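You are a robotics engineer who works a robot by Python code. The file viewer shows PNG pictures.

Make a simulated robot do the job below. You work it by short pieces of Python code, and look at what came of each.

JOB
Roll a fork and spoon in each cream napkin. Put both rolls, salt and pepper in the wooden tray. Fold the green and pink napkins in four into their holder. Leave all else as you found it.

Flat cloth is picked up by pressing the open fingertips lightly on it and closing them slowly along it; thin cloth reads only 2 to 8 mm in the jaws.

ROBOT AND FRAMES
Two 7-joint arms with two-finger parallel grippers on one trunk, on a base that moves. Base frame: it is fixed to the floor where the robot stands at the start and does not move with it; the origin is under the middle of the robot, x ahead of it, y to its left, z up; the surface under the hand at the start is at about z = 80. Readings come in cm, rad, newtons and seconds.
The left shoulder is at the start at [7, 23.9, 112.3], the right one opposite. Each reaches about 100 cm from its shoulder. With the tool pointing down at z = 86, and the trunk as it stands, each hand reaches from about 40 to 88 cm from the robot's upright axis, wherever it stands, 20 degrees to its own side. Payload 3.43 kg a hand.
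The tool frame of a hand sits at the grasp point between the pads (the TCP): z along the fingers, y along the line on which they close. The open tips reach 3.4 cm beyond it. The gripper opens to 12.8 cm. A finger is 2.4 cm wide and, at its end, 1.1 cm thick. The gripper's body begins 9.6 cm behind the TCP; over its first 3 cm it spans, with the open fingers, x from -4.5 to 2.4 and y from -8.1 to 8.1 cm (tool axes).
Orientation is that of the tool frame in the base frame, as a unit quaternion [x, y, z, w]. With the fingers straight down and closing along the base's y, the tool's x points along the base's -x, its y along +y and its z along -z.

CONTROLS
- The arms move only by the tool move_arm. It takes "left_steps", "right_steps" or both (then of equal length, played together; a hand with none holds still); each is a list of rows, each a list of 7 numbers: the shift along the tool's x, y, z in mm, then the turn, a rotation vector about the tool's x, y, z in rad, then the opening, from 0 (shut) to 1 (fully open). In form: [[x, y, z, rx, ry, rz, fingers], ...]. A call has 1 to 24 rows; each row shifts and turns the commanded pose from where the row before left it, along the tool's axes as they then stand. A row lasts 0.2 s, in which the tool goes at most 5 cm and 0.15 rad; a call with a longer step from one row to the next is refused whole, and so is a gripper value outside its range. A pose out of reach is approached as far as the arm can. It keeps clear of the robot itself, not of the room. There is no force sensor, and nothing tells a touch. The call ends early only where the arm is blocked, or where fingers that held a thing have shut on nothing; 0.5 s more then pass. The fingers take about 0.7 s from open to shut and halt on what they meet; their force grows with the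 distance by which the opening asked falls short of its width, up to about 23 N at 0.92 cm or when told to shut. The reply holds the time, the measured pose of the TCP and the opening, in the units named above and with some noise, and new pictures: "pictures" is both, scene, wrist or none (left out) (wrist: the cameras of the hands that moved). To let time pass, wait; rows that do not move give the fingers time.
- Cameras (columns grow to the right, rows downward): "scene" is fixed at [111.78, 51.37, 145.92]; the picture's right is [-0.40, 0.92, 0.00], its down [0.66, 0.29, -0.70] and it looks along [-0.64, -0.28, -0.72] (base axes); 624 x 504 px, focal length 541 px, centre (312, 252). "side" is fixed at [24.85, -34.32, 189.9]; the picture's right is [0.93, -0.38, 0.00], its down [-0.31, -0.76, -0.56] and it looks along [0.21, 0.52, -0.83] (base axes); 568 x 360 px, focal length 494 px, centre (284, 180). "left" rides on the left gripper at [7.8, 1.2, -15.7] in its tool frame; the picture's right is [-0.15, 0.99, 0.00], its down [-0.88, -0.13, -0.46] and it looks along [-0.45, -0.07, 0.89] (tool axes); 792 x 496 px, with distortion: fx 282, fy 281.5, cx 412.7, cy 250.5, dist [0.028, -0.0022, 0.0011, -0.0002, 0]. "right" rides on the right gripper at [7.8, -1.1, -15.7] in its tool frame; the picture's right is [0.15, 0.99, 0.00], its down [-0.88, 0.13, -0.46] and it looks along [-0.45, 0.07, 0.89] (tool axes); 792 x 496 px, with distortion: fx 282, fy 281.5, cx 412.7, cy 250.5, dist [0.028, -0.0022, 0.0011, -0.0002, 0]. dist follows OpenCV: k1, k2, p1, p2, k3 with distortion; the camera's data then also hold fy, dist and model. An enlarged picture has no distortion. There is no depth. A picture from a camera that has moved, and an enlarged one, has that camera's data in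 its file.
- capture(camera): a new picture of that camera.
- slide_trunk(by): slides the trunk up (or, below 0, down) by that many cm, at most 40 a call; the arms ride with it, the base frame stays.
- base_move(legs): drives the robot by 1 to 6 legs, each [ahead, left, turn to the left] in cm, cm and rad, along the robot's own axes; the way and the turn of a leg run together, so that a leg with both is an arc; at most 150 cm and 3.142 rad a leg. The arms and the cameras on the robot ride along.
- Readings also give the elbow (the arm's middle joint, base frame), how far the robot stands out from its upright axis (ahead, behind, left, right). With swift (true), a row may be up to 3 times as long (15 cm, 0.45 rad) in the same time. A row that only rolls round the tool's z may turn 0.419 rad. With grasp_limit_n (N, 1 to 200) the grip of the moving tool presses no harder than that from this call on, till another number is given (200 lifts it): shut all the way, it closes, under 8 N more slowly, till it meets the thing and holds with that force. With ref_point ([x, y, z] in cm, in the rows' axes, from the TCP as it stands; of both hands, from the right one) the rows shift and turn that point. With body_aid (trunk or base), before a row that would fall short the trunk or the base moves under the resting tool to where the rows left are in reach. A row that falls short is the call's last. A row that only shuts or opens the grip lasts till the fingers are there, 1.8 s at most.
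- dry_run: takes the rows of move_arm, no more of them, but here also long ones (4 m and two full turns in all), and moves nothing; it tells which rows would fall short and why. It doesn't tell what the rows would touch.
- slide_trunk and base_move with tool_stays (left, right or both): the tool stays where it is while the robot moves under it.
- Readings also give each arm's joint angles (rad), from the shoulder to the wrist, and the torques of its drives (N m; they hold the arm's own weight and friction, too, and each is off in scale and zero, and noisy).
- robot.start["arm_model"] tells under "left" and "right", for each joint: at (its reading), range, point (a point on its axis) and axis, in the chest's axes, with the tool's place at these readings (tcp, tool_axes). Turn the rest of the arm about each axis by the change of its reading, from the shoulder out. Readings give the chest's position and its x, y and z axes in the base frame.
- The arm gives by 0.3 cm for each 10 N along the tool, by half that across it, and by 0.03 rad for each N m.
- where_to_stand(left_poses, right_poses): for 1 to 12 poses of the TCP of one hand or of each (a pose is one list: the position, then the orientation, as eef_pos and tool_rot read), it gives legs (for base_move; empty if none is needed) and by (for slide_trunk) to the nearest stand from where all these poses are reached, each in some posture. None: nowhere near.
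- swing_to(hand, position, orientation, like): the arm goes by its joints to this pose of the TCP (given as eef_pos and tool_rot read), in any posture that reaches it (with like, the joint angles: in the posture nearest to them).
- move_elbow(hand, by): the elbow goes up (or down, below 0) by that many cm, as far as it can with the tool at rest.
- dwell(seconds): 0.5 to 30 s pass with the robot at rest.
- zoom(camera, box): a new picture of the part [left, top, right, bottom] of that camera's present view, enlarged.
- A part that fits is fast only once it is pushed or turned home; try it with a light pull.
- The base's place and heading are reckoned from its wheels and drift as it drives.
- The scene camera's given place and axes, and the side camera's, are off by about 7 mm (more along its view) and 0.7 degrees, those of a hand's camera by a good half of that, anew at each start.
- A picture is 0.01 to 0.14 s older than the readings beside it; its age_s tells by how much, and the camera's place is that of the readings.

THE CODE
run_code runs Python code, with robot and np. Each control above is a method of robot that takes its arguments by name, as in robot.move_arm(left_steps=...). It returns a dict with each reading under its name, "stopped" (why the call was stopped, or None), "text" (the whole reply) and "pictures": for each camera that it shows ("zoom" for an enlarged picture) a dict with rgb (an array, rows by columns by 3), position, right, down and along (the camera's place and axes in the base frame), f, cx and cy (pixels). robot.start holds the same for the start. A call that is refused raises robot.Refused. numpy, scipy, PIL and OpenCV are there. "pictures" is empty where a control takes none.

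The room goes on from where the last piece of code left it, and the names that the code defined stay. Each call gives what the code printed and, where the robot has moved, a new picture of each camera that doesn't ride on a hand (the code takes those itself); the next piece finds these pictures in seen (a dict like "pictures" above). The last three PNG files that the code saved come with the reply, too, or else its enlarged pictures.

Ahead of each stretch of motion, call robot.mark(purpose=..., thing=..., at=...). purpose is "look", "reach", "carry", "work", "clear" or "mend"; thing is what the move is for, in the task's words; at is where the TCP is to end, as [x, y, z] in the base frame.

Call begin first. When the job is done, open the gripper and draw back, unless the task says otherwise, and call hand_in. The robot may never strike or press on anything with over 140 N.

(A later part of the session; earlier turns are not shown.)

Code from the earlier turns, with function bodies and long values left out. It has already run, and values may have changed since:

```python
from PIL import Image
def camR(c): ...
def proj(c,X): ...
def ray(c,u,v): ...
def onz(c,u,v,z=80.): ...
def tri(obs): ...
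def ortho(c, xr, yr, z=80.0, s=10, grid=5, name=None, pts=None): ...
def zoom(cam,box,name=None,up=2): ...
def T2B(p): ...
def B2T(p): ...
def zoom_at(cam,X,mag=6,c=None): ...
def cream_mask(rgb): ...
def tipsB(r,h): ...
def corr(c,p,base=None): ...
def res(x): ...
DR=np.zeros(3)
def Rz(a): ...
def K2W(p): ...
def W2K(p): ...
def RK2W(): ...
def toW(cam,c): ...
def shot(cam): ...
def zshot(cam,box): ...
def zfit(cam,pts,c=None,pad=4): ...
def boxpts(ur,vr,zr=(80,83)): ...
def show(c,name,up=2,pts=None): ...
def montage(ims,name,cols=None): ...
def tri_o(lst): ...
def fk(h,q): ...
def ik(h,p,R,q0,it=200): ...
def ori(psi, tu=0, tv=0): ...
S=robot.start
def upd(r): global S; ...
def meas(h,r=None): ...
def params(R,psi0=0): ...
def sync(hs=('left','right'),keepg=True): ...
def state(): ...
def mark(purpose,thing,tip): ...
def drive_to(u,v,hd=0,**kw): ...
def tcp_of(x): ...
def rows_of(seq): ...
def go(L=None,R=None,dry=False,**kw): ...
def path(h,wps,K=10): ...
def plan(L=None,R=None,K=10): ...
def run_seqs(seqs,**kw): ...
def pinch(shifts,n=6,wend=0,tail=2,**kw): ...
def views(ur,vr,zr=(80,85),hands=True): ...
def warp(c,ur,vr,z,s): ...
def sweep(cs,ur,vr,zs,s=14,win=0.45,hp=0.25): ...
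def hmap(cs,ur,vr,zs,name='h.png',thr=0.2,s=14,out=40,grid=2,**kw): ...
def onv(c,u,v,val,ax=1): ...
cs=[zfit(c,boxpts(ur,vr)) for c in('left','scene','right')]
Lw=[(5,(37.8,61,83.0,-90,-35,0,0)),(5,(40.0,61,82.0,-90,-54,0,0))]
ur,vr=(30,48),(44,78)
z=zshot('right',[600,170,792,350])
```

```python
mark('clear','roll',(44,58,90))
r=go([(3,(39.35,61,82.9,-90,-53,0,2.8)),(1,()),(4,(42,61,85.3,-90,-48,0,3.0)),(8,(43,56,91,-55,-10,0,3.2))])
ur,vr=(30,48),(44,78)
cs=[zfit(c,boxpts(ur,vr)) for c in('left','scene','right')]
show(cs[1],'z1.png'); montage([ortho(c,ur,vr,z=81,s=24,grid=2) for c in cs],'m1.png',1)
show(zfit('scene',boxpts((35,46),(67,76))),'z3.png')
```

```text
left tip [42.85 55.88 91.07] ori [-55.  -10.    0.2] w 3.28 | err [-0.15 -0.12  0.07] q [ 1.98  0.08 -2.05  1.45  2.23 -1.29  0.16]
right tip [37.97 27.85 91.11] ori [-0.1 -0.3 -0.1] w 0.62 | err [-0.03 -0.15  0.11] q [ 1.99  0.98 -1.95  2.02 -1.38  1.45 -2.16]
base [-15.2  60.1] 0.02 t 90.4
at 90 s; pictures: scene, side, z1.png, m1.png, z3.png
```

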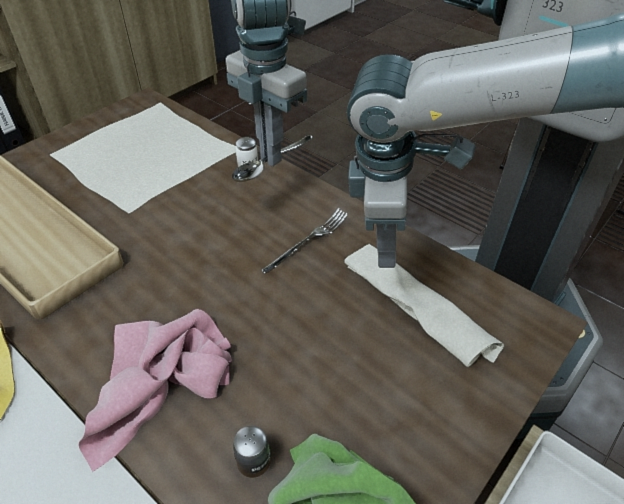

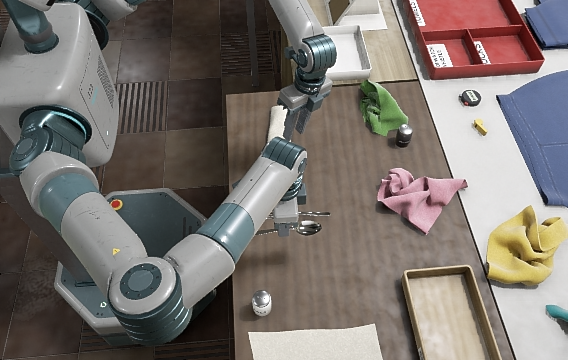

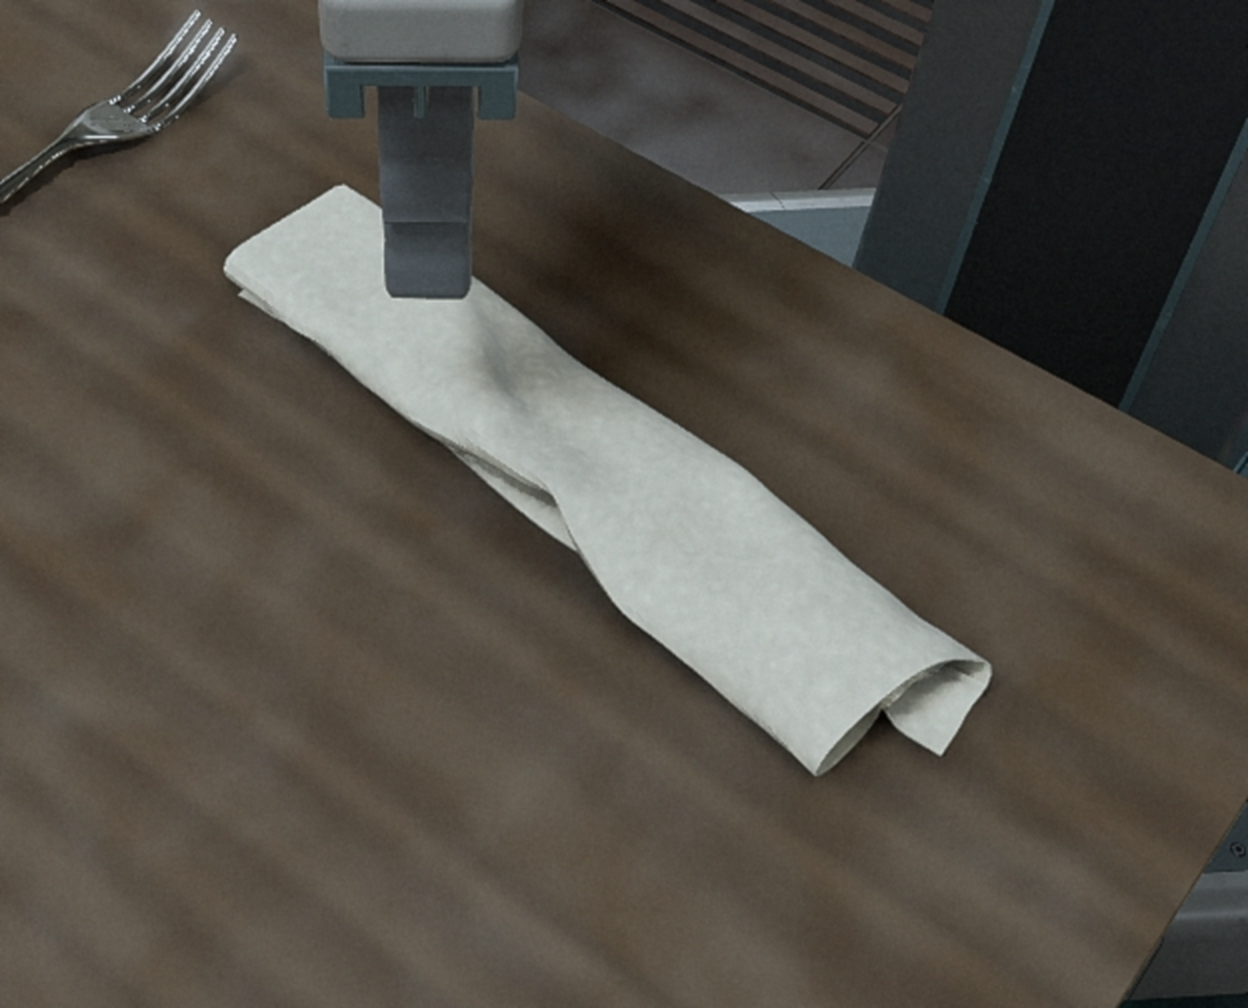

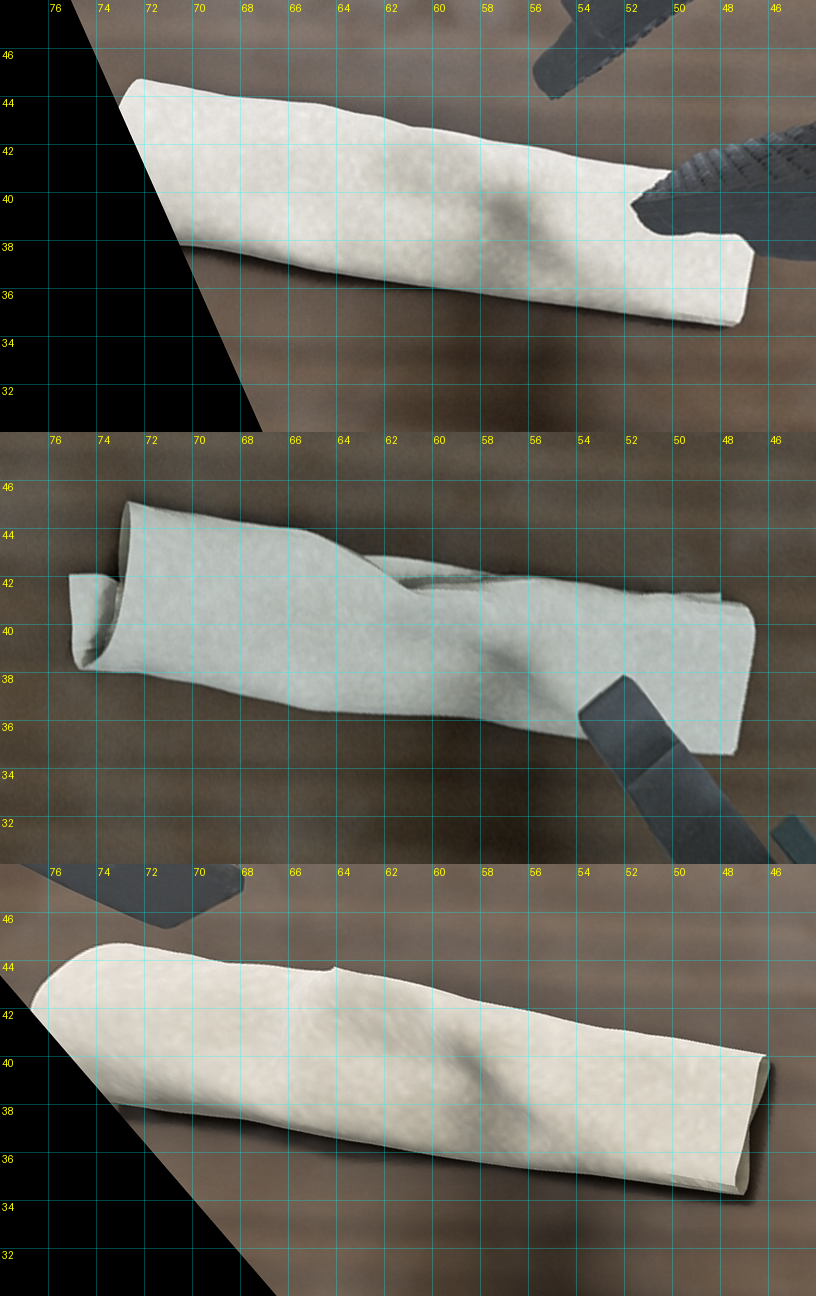

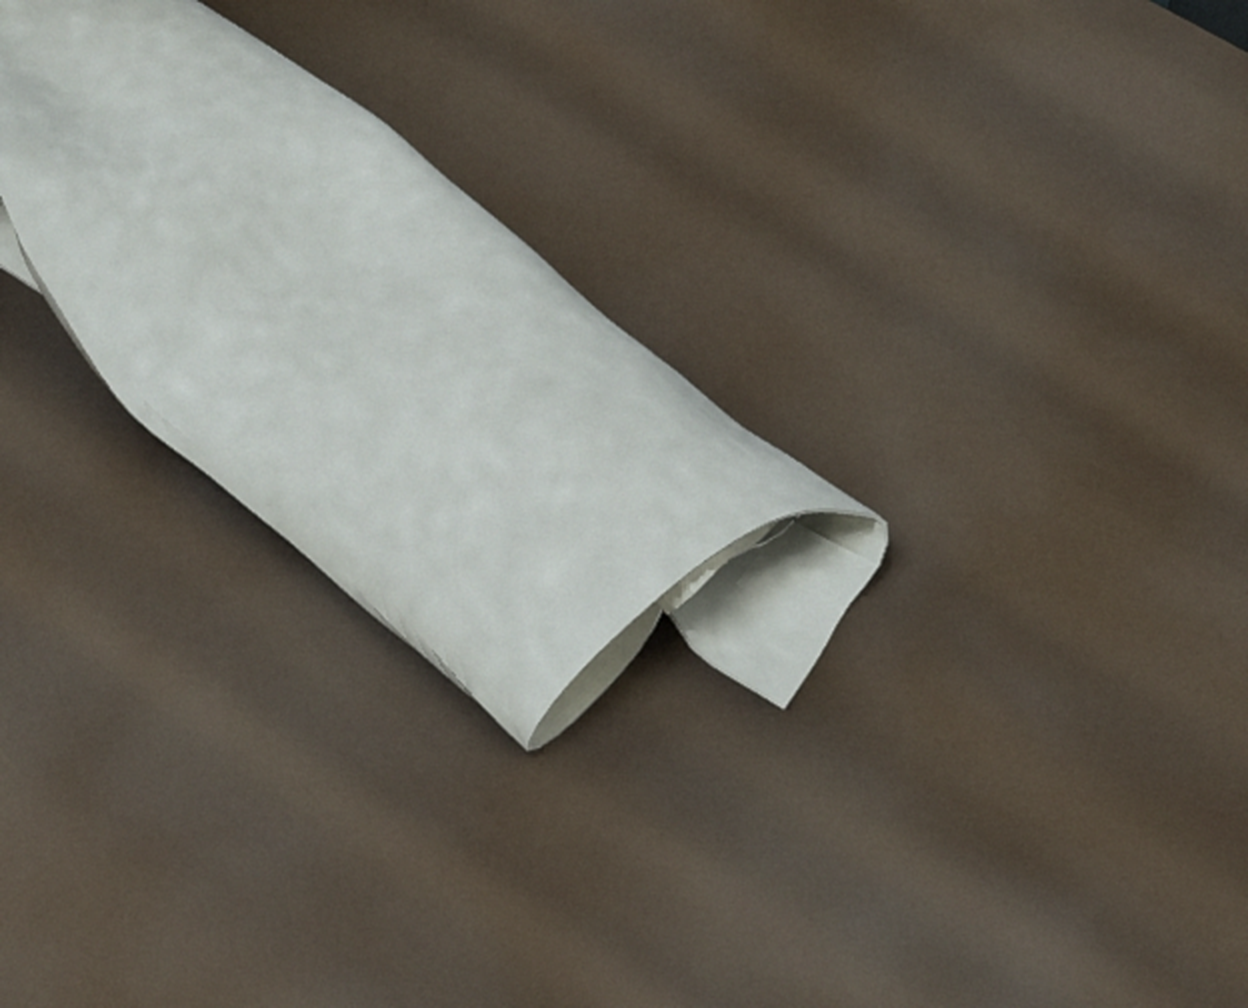

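```python
mark('reach','fork',(41.9,38.5,80.3))
Lw=[(11,(41.9,38.5,85.5,-4.2,0,0,3.2))]
Rw=[(3,(38.5,24,93,-12,0,0,0)),(9,(42,2,92,-90,0,0,0))]
s=go(Lw,Rw,dry=True); r=go(Lw,Rw)
_=ortho(shot('left'),(28,54),(30,46),z=81,s=30,grid=2,name='m2.png',pts=[(39.61,38.65),(41.9,38.47)])
```

```text
left rows 14 max step 19.1 0.094
right rows 14 max step 21.9 0.134
every row is in reach
left tip [41.68 38.41 85.48] ori [-4.2 -0.   0.3] w 3.28 | err [-0.22 -0.09 -0.02] q [ 1.87 -0.28 -2.01  1.21  2.05 -1.22  1.26]
right tip [41.92  1.79 92.09] ori [-90.    0.   -0.2] w 0.62 | err [-0.08 -0.21  0.09] q [ 2.05  1.22 -2.04  1.52 -1.42  1.57 -1.31]
base [-15.2  60.1] 0.02 t 93.7
at 94 s; pictures: scene, side, m2.png
```

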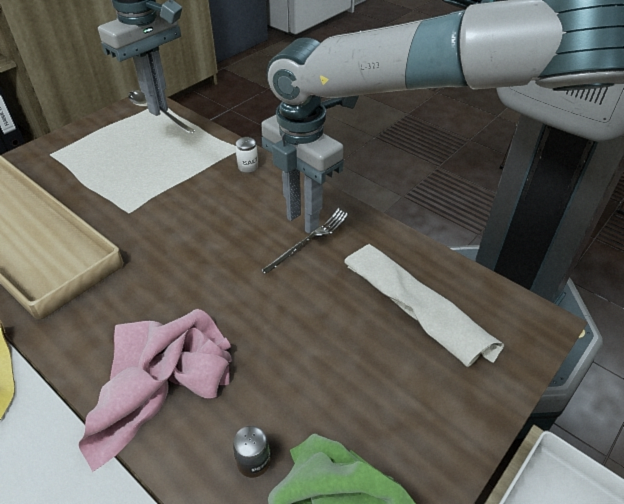

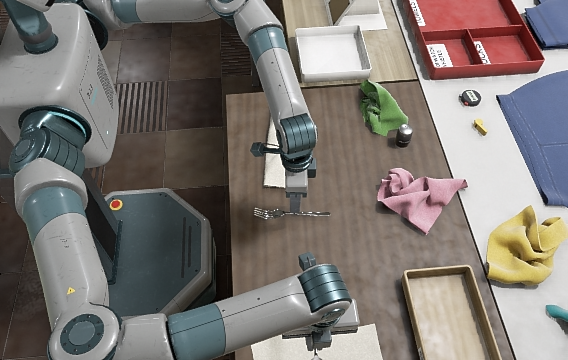

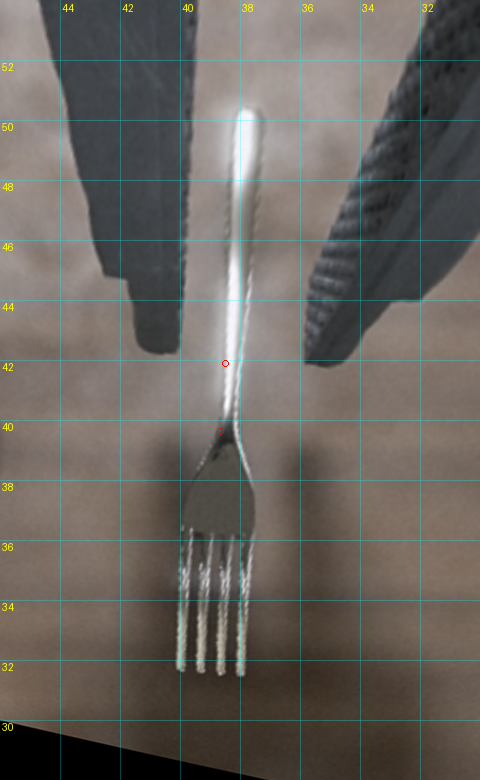

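```python
r=go([(5,(42.1,38.4,80.3,-4.2,0,0,3.0))])
r=go([(2,[None]*6+[1.3]),(1,[None]*6+[0]),(2,())],grasp_limit_n=15)
assert S['left_gripper_width']>0.3
mark('carry','fork',(37.5,-4.4,80.6))
r=go([(3,(42,37.5,85.5,0,0,0,0)),(5,(42,28,91,25,0,0,0))])
r=drive_to(-15.5,-4.3,tool_stays='both'); print(r['text']); state()
cl=shot('left'); cr=shot('right')
ortho(cr,(22,62),(-26,16),s=24,name='o1.png',pts=[(56.77,8.67),(56.68,-19.14)])
_=ortho(cl,(22,70),(0,50),s=20,name='o2.png',pts=[(56.77,8.67)])
```

```text
left tip [41.91 38.31 80.3 ] ori [-4.2  0.1  0.1] w 2.98 | err [-0.19 -0.09  0.  ] q [ 1.79 -0.29 -2.05  1.19  1.99 -1.17  1.27]
right tip [41.91  1.81 92.08] ori [-89.9   0.   -0.2] w 0.62 | err [-0.09 -0.19  0.08] q [ 2.05  1.22 -2.03  1.52 -1.42  1.57 -1.31]
base [-15.2  60.1] 0.02 t 95.8
left tip [41.89 38.28 80.4 ] ori [-4.2 -0.2  0.3] w 0.7 | err [-0.21 -0.12  0.1 ] q [ 1.78 -0.3  -2.04  1.18  1.99 -1.18  1.27]
right tip [41.91  1.81 92.09] ori [-89.9   0.   -0.2] w 0.62 | err [-0.09 -0.19  0.09] q [ 2.05  1.22 -2.03  1.52 -1.42  1.57 -1.31]
base [-15.2  60.1] 0.02 t 97.6
clock: 100.0
left_eef_pos: [49.66, 18.81, 93.12]
left_tool_rot: [0.025, 1.0, 0.003, 0.0]
left_gripper_width: 0.7
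left_joint angles: [1.665, -0.403, -1.569, 0.915, 1.66, -1.597, 1.576]
left_joint torques: [25.73, 0.65, 4.68, -2.33, 0.14, -0.08, -0.07]
left_elbow: [47.9, 52.9, 115.9]
left hand out of reach, approached as far as the arm can: row 7 (row 7: joint 2 at its end (1 is at the shoulder); short by 1.4 cm and 0.052 rad)
right_eef_pos: [40.72, -9.95, 95.48]
right_tool_rot: [0.806, 0.592, -0.001, 0.001]
right_gripper_width: 0.62
right_joint angles: [2.049, 1.218, -2.033, 1.518, -1.417, 1.567, -1.312]
right_joint torques: [20.03, -9.9, 12.17, -2.07, -0.01, 0.08, -0.2]
right_elbow: [6.9, -4.6, 119.1]
left joints allow a turn about the tool's z of: [4.538, -1.396]
trunk travel left (down, up): [-60.3, 33.7]
robot x, y, heading: [3.79, 62.79, -0.305]
stands out: [64.0, 30.0, 32.0, 71.0]
chest position: [4.16, 62.08, 112.28]
chest axes: [[0.9533, -0.3019, -0.0041], [0.3019, 0.9533, 0.0032], [0.0029, -0.0043, 1.0]]
left tip [41.8  31.96 89.72] ori [14.6 -0.1  0.3] w 0.7 | err [-0.2   3.96 -1.28] q [ 1.66 -0.4  -1.57  0.92  1.66 -1.6   1.58]
right tip [41.93  1.82 92.08] ori [-89.9   0.   -0.2] w 0.62 | err [-0.07 -0.18  0.08] q [ 2.05  1.22 -2.03  1.52 -1.42  1.57 -1.31]
base [-15.2  60.1] 0.02 t 100.0
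leg [ -0.347 -64.393  -0.   ]
clock: 113.6
left_eef_pos: [49.04, 17.48, 93.11]
left_tool_rot: [0.024, 1.0, 0.003, 0.0]
left_gripper_width: 0.7
left_joint angles: [1.66, 1.031, -1.564, 1.861, 1.632, -1.641, 1.087]
left_joint torques: [20.55, -1.54, 6.49, -1.88, -0.06, 0.01, -0.08]
left_elbow: [31.4, 46.4, 114.6]
right_eef_pos: [40.23, -11.35, 95.58]
right_tool_rot: [0.805, 0.593, 0.001, 0.0]
right_gripper_width: 0.62
right_joint angles: [1.93, 0.106, -1.871, 1.583, -1.21, 1.318, -0.195]
right_joint torques: [30.94, 0.7, 11.33, -3.5, -0.05, 0.12, -0.26]
right_elbow: [21.2, -38.9, 126.6]
trunk travel left (down, up): [-60.4, 33.6]
robot x, y, heading: [-16.73, -0.27, -0.3]
stands out: [64.0, 30.0, 67.0, 32.0]
chest position: [-16.01, -0.4, 112.33]
chest axes: [[0.954, -0.2997, -0.0043], [0.2997, 0.954, -0.0018], [0.0047, 0.0004, 1.0]]
left tip [41.61 30.51 89.71] ori [14.8 -0.1  0.3] w 0.7 | err [0. 0. 0.] q [ 1.66  1.03 -1.56  1.86  1.63 -1.64  1.09]
right tip [41.89  0.35 92.18] ori [-89.7   0.1   0.1] w 0.62 | err [0. 0. 0.] q [ 1.93  0.11 -1.87  1.58 -1.21  1.32 -0.2 ]
base [-15.8  -6.2] 0.31 t 113.6
at 114 s; pictures: scene, side, o1.png, o2.png
```

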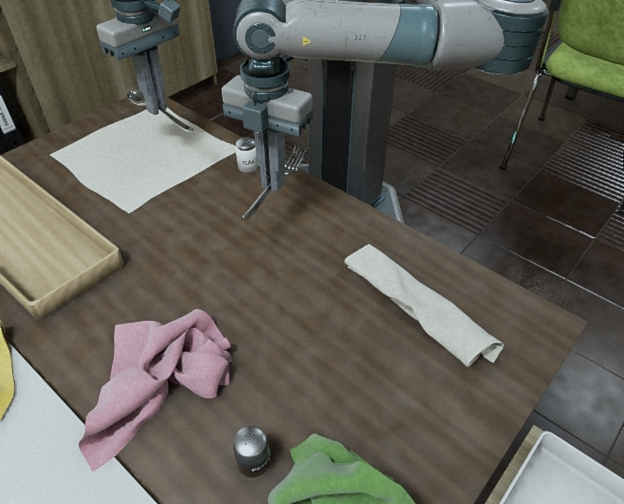

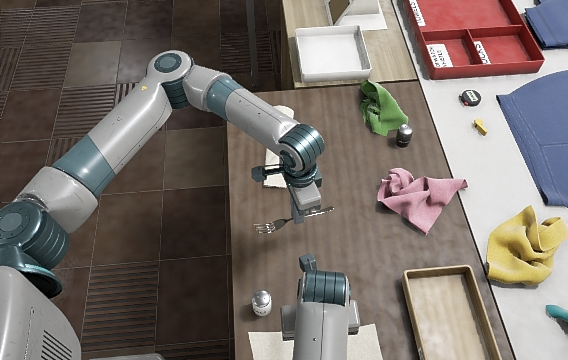

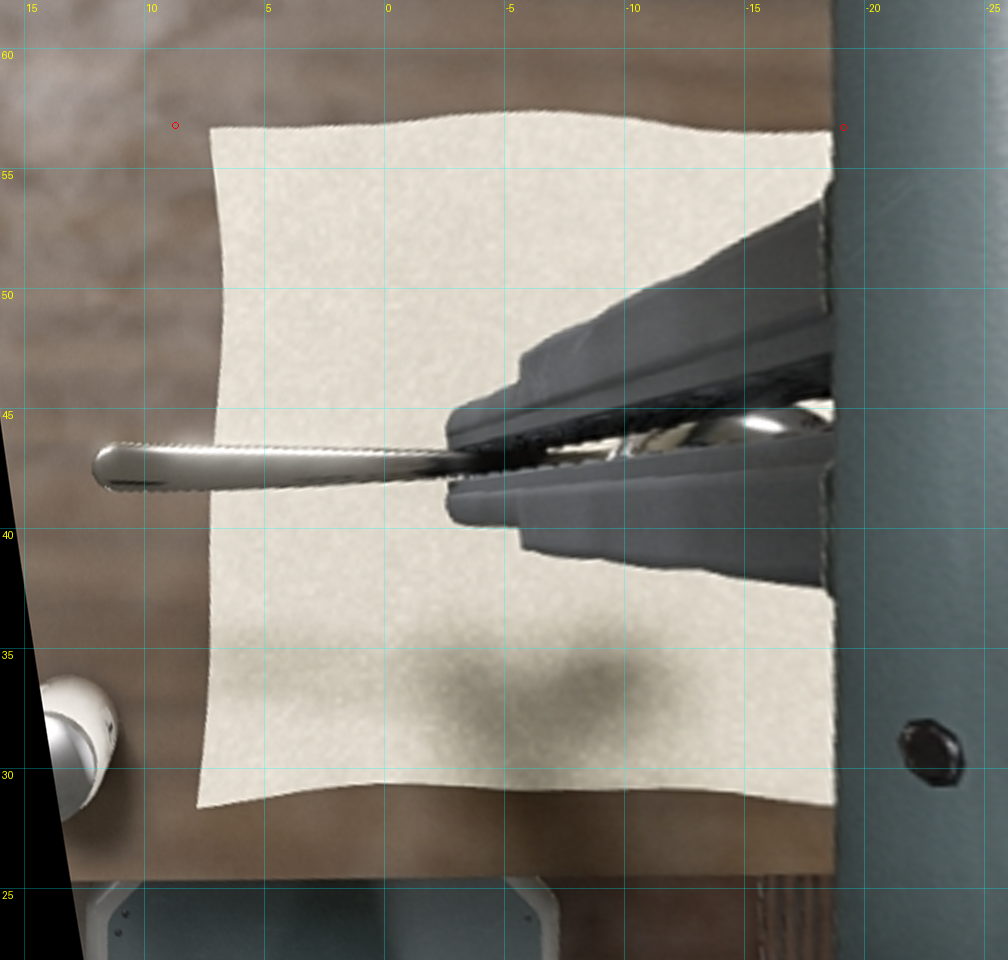

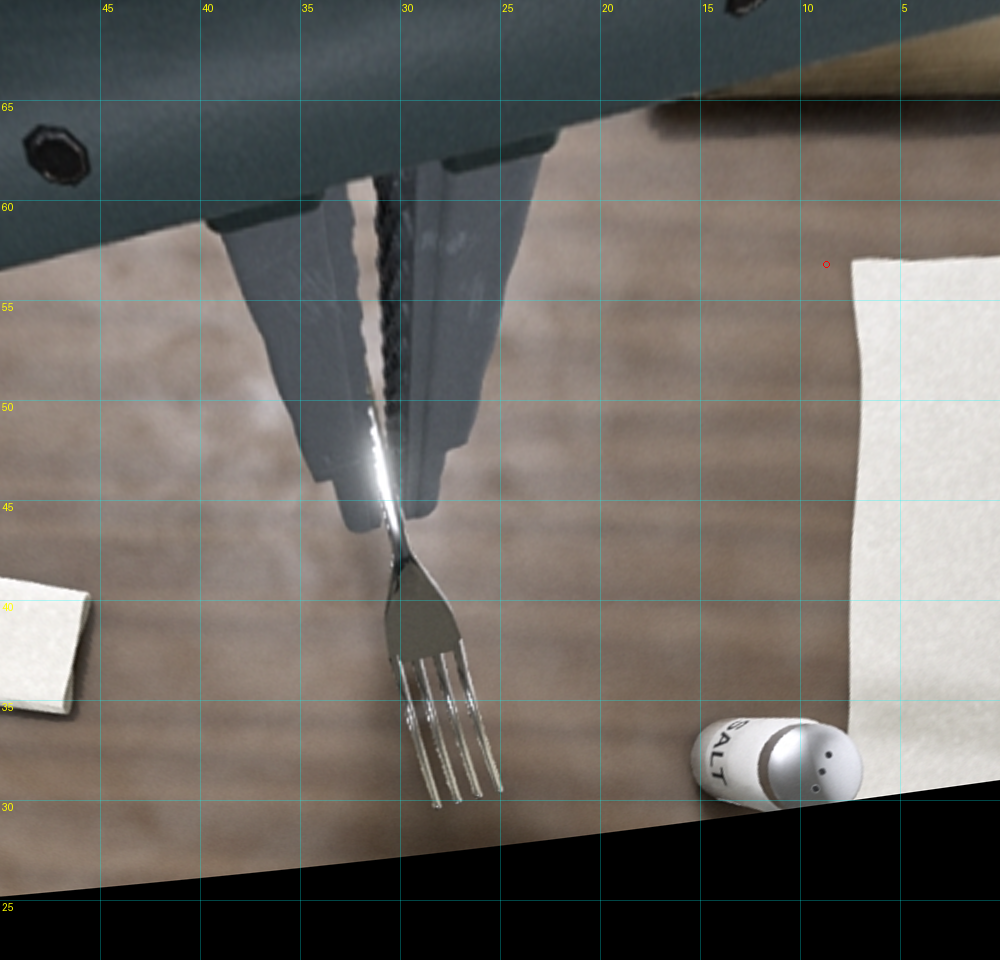

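```python
DR[1]+=1.37; sync(); state()
mark('carry','fork',(38.8,-4.4,80.6))
Lw=[(5,(42,20,91.5,45,0,0,0)),(7,(39.3,-2,86.5,88,0,0,0)),(4,(38.85,-4.35,81.3,90,0,0,0)),(2,(38.85,-4.35,80.55))]
Rw=[(10,(41,-28,89,-90,0,0,0))]
s=go(Lw,Rw,dry=True); r=go(Lw,Rw)
_=ortho(shot('left'),(26,46),(-20,10),z=81,s=36,grid=2,name='m1.png')
```

```text
left tip [41.61 31.88 89.71] ori [14.8 -0.1  0.3] w 0.7 | err [0. 0. 0.] q [ 1.66  1.03 -1.56  1.86  1.63 -1.64  1.09]
right tip [41.89  1.72 92.18] ori [-89.7   0.1   0.1] w 0.62 | err [0. 0. 0.] q [ 1.93  0.11 -1.87  1.58 -1.21  1.32 -0.2 ]
base [-15.8  -4.8] 0.31 t 113.6
left rows 18 max step 39.7 0.137
right rows 18 max step 35.6 0.001
every row is in reach
left tip [38.86 -4.51 80.64] ori [89.7  0.1 -0.1] w 0.7 | err [ 0.01 -0.16  0.09] q [ 1.95  0.16 -2.2   1.82  1.85 -0.96  3.02]
right tip [ 40.93 -28.2   88.91] ori [-89.7   0.1   0.2] w 0.62 | err [-0.07 -0.2  -0.09] q [ 1.96  0.76 -2.    1.95 -1.37  1.32 -0.47]
base [-15.8  -4.8] 0.31 t 117.8
at 118 s; pictures: scene, side, m1.png
```

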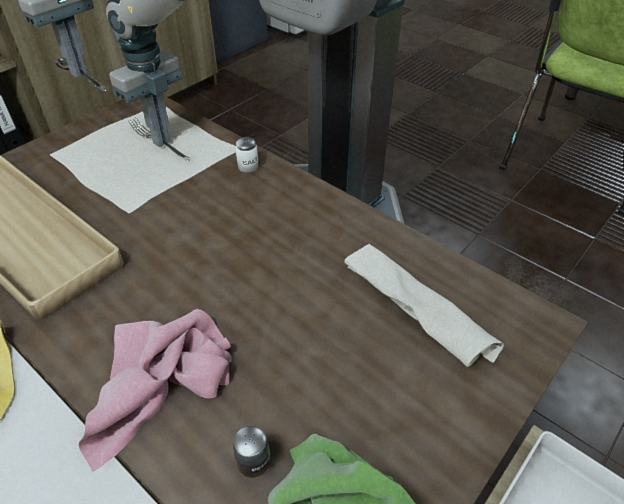

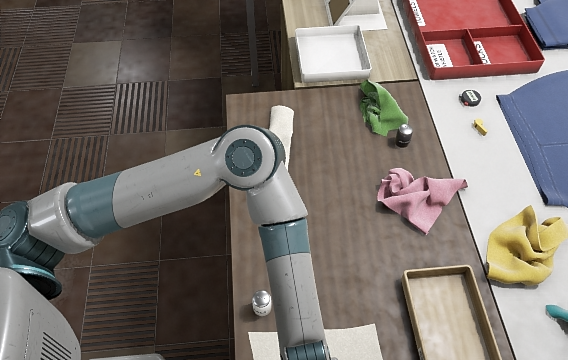

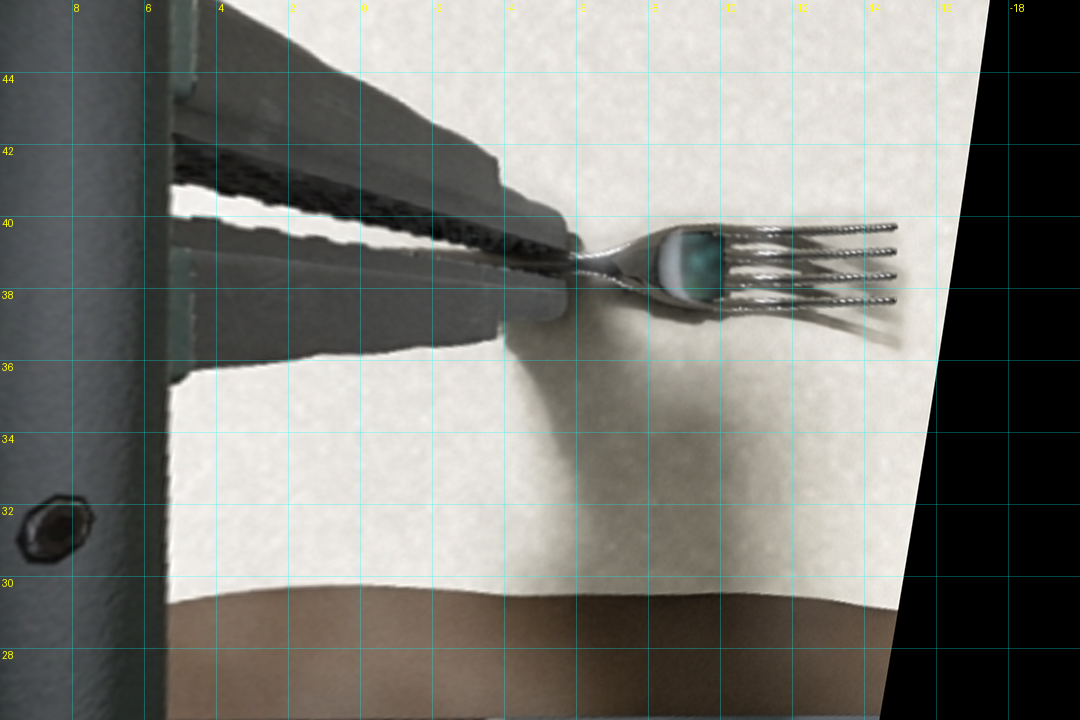

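```python
mark('carry','spoon',(38.8,-5,81.4))
Lw=[(2,[None]*6+[2.6]),(1,()),(3,(38.8,-3.5,86,85,0,0,2.8)),(11,(36,16,92,0,0,0,3.6))]
Rw=[(7,()),(8,(39,-8,85.5,-90,0,0,0)),(4,(38.85,-4.85,82.4,-90,0,0,0))]
s=go(Lw,Rw,dry=True); r=go(Lw,Rw)
show(zfit('scene',boxpts((33,44),(-17,7),(80,85))),'z1.png')
cr=shot('right'); cl=shot('left')
montage([ortho(cr,(32,46),(-18,10),z=82,s=36,grid=2),ortho(zfit('left',boxpts((32,46),(-18,10))),(32,46),(-18,10),z=81,s=36,grid=2)],'m1.png',1)
```

```text
left rows 21 max step 23.4 0.137
right rows 21 max step 34.5 0.0
every row is in reach
left tip [35.92 15.79 91.99] ori [ 0.3 -0.1 -0. ] w 3.49 | err [-0.08 -0.21 -0.01] q [ 2.07  0.73 -2.03  2.09  1.84 -1.3   1.24]
right tip [38.9  -5.02 82.32] ori [-89.7   0.1   0.2] w 0.62 | err [ 0.05 -0.17 -0.08] q [ 1.82  0.25 -1.96  1.82 -1.42  1.19 -0.08]
base [-15.8  -4.8] 0.31 t 123.5
at 123 s; pictures: scene, side, z1.png, m1.png
```

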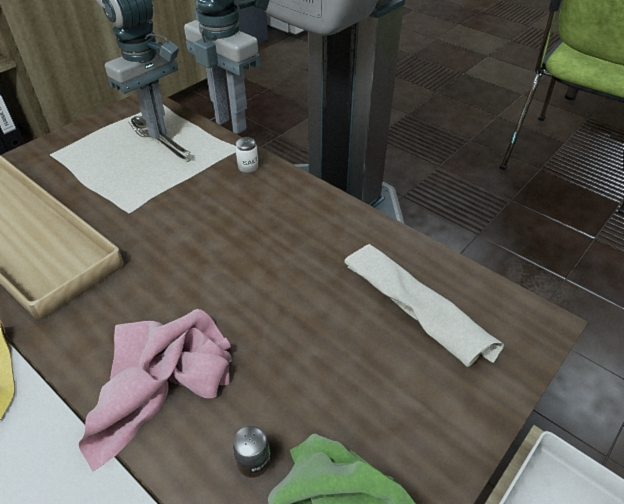

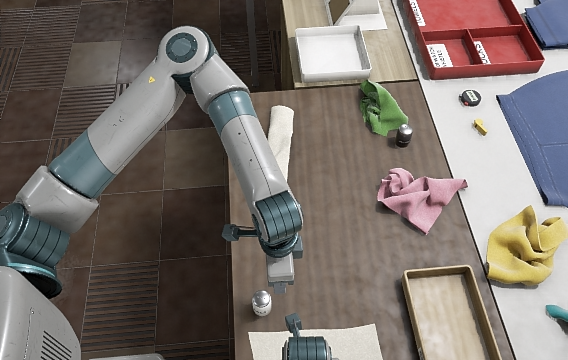

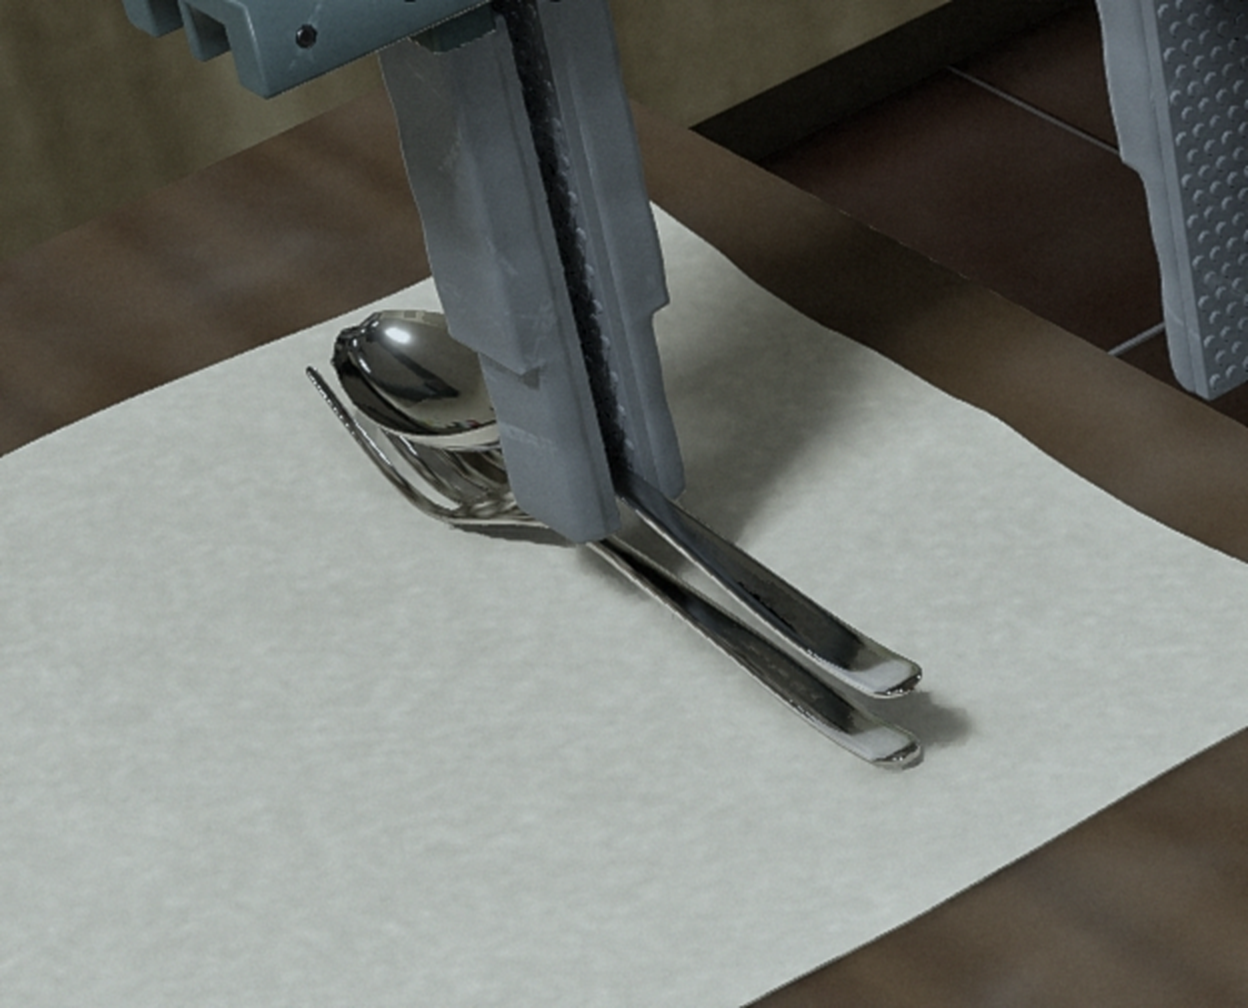

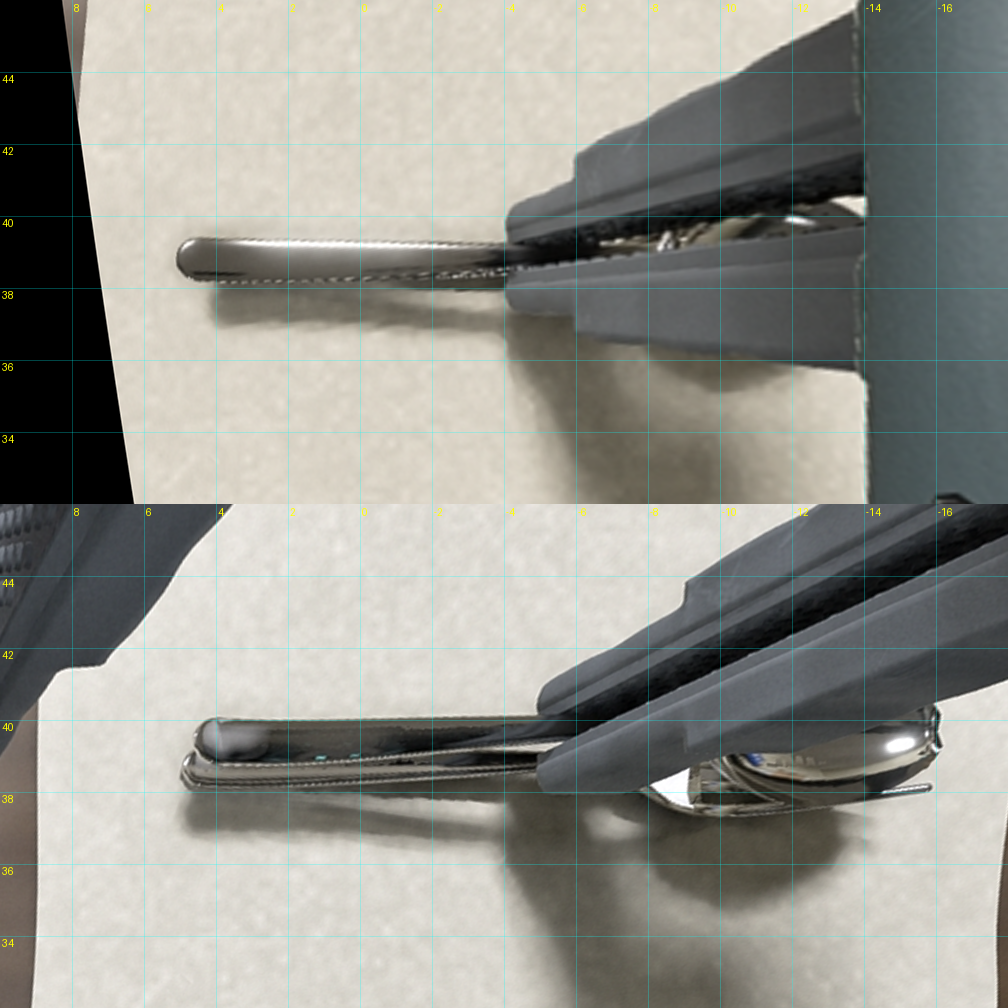

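```python
r=go(None,[(2,(38.75,-4.85,81.4)),(2,()),(2,[None]*6+[2.2]),(1,())])
mark('reach','cream napkin',(29,-5,80.1))
Rw=[(3,(38.2,-5.2,85.5,-87,0,0,2.4)),(10,(29.0,-16.2,82.5,0,0,0,3.6))]
Lw=[(5,()),(4,(31.5,7.5,90.5,0,0,0,3.6)),(4,(29.1,6.6,82.5,0,0,0,3.6))]
s=go(Lw,Rw,dry=True); r=go(Lw,Rw)
cl=shot('left'); cr=shot('right')
montage([ortho(cl,(24,44),(-6,16),z=80.1,s=36,grid=2),ortho(cr,(24,44),(-26,-4),z=80.1,s=36,grid=2)],'m1.png')
show(zfit('scene',boxpts((26,42),(-20,10),(80,85))),'z1.png')
```

```text
left tip [35.94 15.81 91.98] ori [ 0.3 -0.1 -0. ] w 3.49 | err [-0.06 -0.19 -0.02] q [ 2.07  0.73 -2.03  2.09  1.84 -1.3   1.24]
right tip [38.75 -5.02 81.38] ori [-89.9  -0.    0.2] w 2.18 | err [ 0.   -0.17 -0.02] q [ 1.8   0.24 -1.97  1.82 -1.43  1.18 -0.07]
base [-15.8  -4.8] 0.31 t 125.1
left rows 16 max step 32.2 0.0
right rows 16 max step 17.9 0.136
every row is in reach
left tip [29.04  6.41 82.46] ori [ 0.3 -0.1 -0. ] w 3.49 | err [-0.06 -0.19 -0.04] q [ 1.92  0.49 -2.09  2.26  1.6  -1.12  1.68]
right tip [ 28.98 -16.37  82.4 ] ori [-0.1 -0.1 -0. ] w 3.68 | err [-0.02 -0.17 -0.1 ] q [ 1.83  0.54 -1.97  2.26 -1.57  1.23 -1.46]
base [-15.8  -4.8] 0.31 t 129.8
at 130 s; pictures: scene, side, m1.png, z1.png
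```

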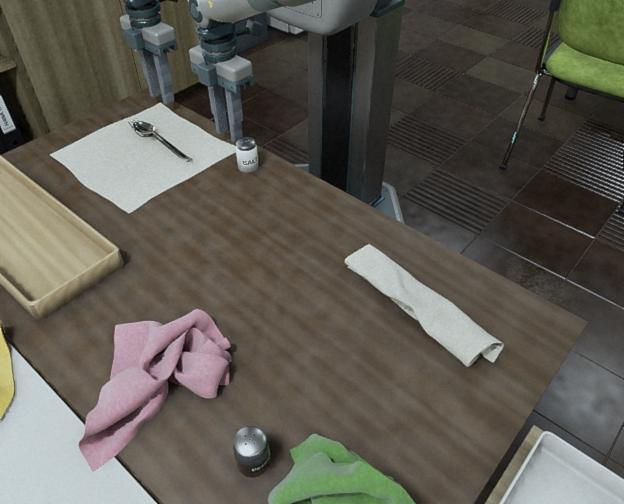

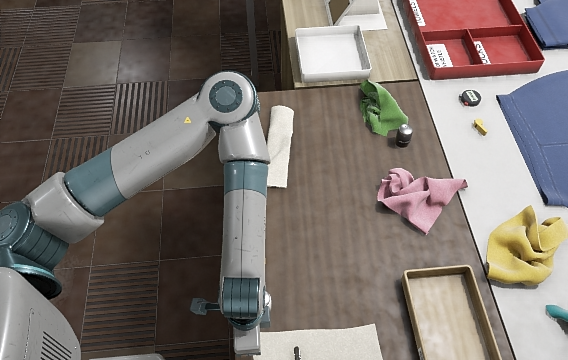

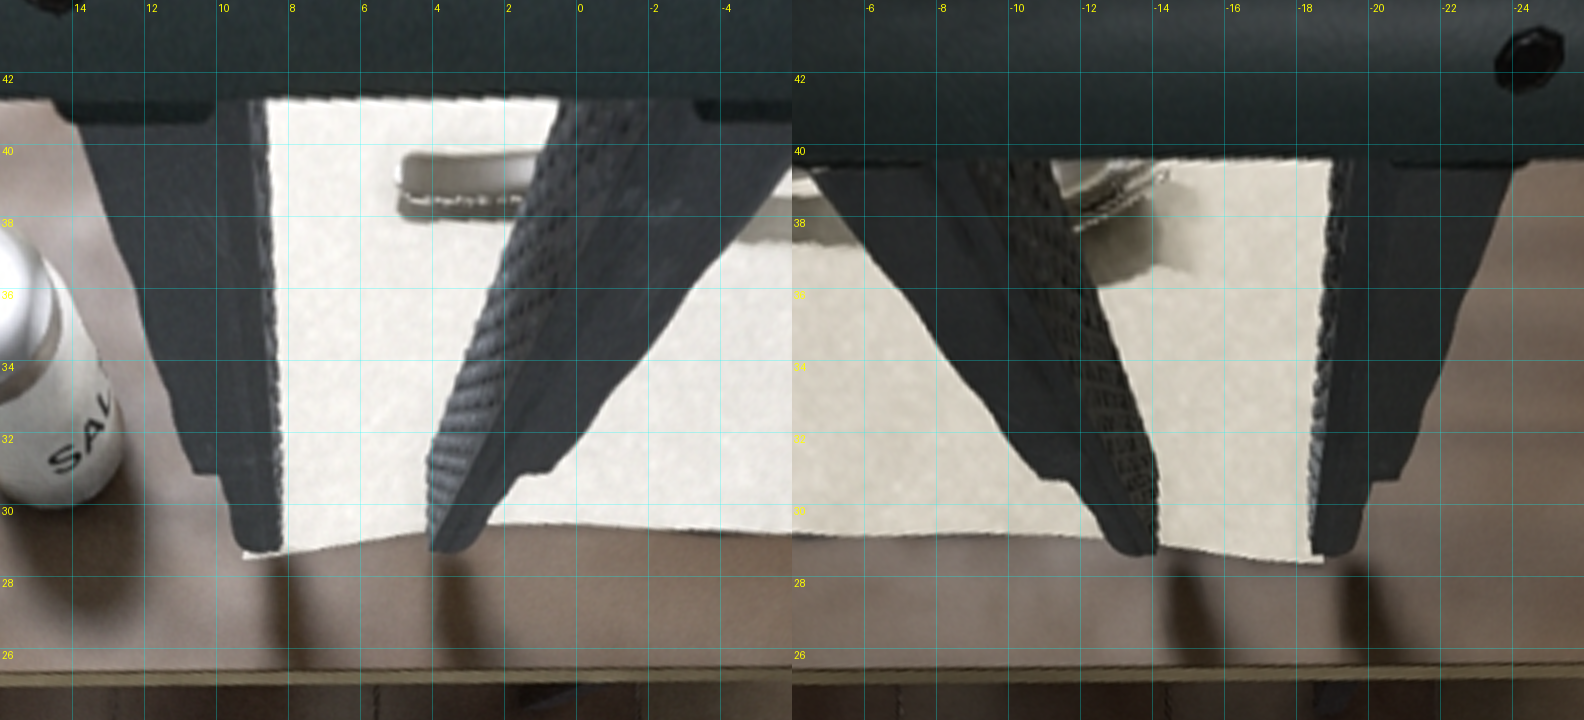

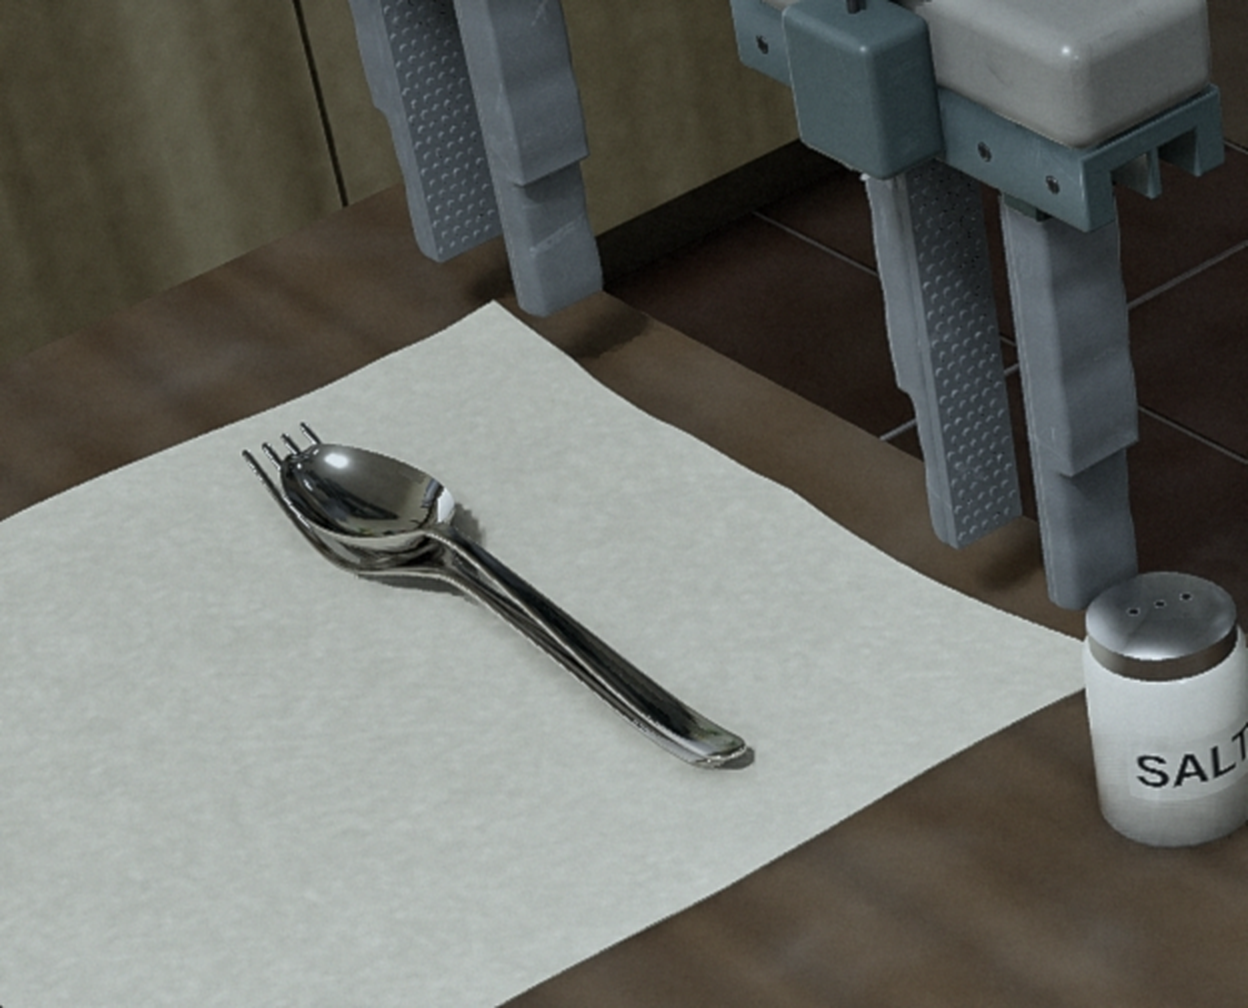

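```python
r=go([(2,(29.35,6.7,80.6)),(2,(29.35,6.7,79.98))],[(2,(28.97,-15.9,80.6)),(2,(28.97,-15.9,80.02))])
r=pinch({'left':(0,-1.42),'right':(0,1.5)},grasp_limit_n=15)
a=zfit('left',boxpts((26,36),(0,11),(80,83))); b=zfit('right',boxpts((26,36),(-21,-10),(80,83)))
montage([Image.fromarray(a['rgb']).rotate(180),Image.fromarray(b['rgb']).rotate(180)],'m1.png')
show(zfit('scene',boxpts((26,42),(-20,10),(80,85))),'z1.png')
```

```text
left tip [29.32  6.48 80.15] ori [0.3 0.  0. ] w 3.49 | err [-0.03 -0.22  0.17] q [ 1.88  0.49 -2.11  2.25  1.54 -1.1   1.7 ]
right tip [ 28.92 -16.    80.11] ori [0.  0.1 0.1] w 3.4 | err [-0.05 -0.1   0.09] q [ 1.78  0.52 -1.99  2.26 -1.63  1.21 -1.44]
base [-15.8  -4.8] 0.31 t 131.8
left tip [29.35  5.09 80.15] ori [0.  0.3 0.1] w 0.64 | err [-0.   -0.19  0.17] q [ 1.87  0.45 -2.09  2.23  1.54 -1.11  1.72]
right tip [ 28.94 -14.53  80.12] ori [ 0.   0.2 -0.1] w 0.65 | err [-0.03 -0.13  0.1 ] q [ 1.79  0.48 -1.99  2.24 -1.62  1.21 -1.41]
base [-15.8  -4.8] 0.31 t 134.0
at 134 s; pictures: scene, side, m1.png, z1.png
```

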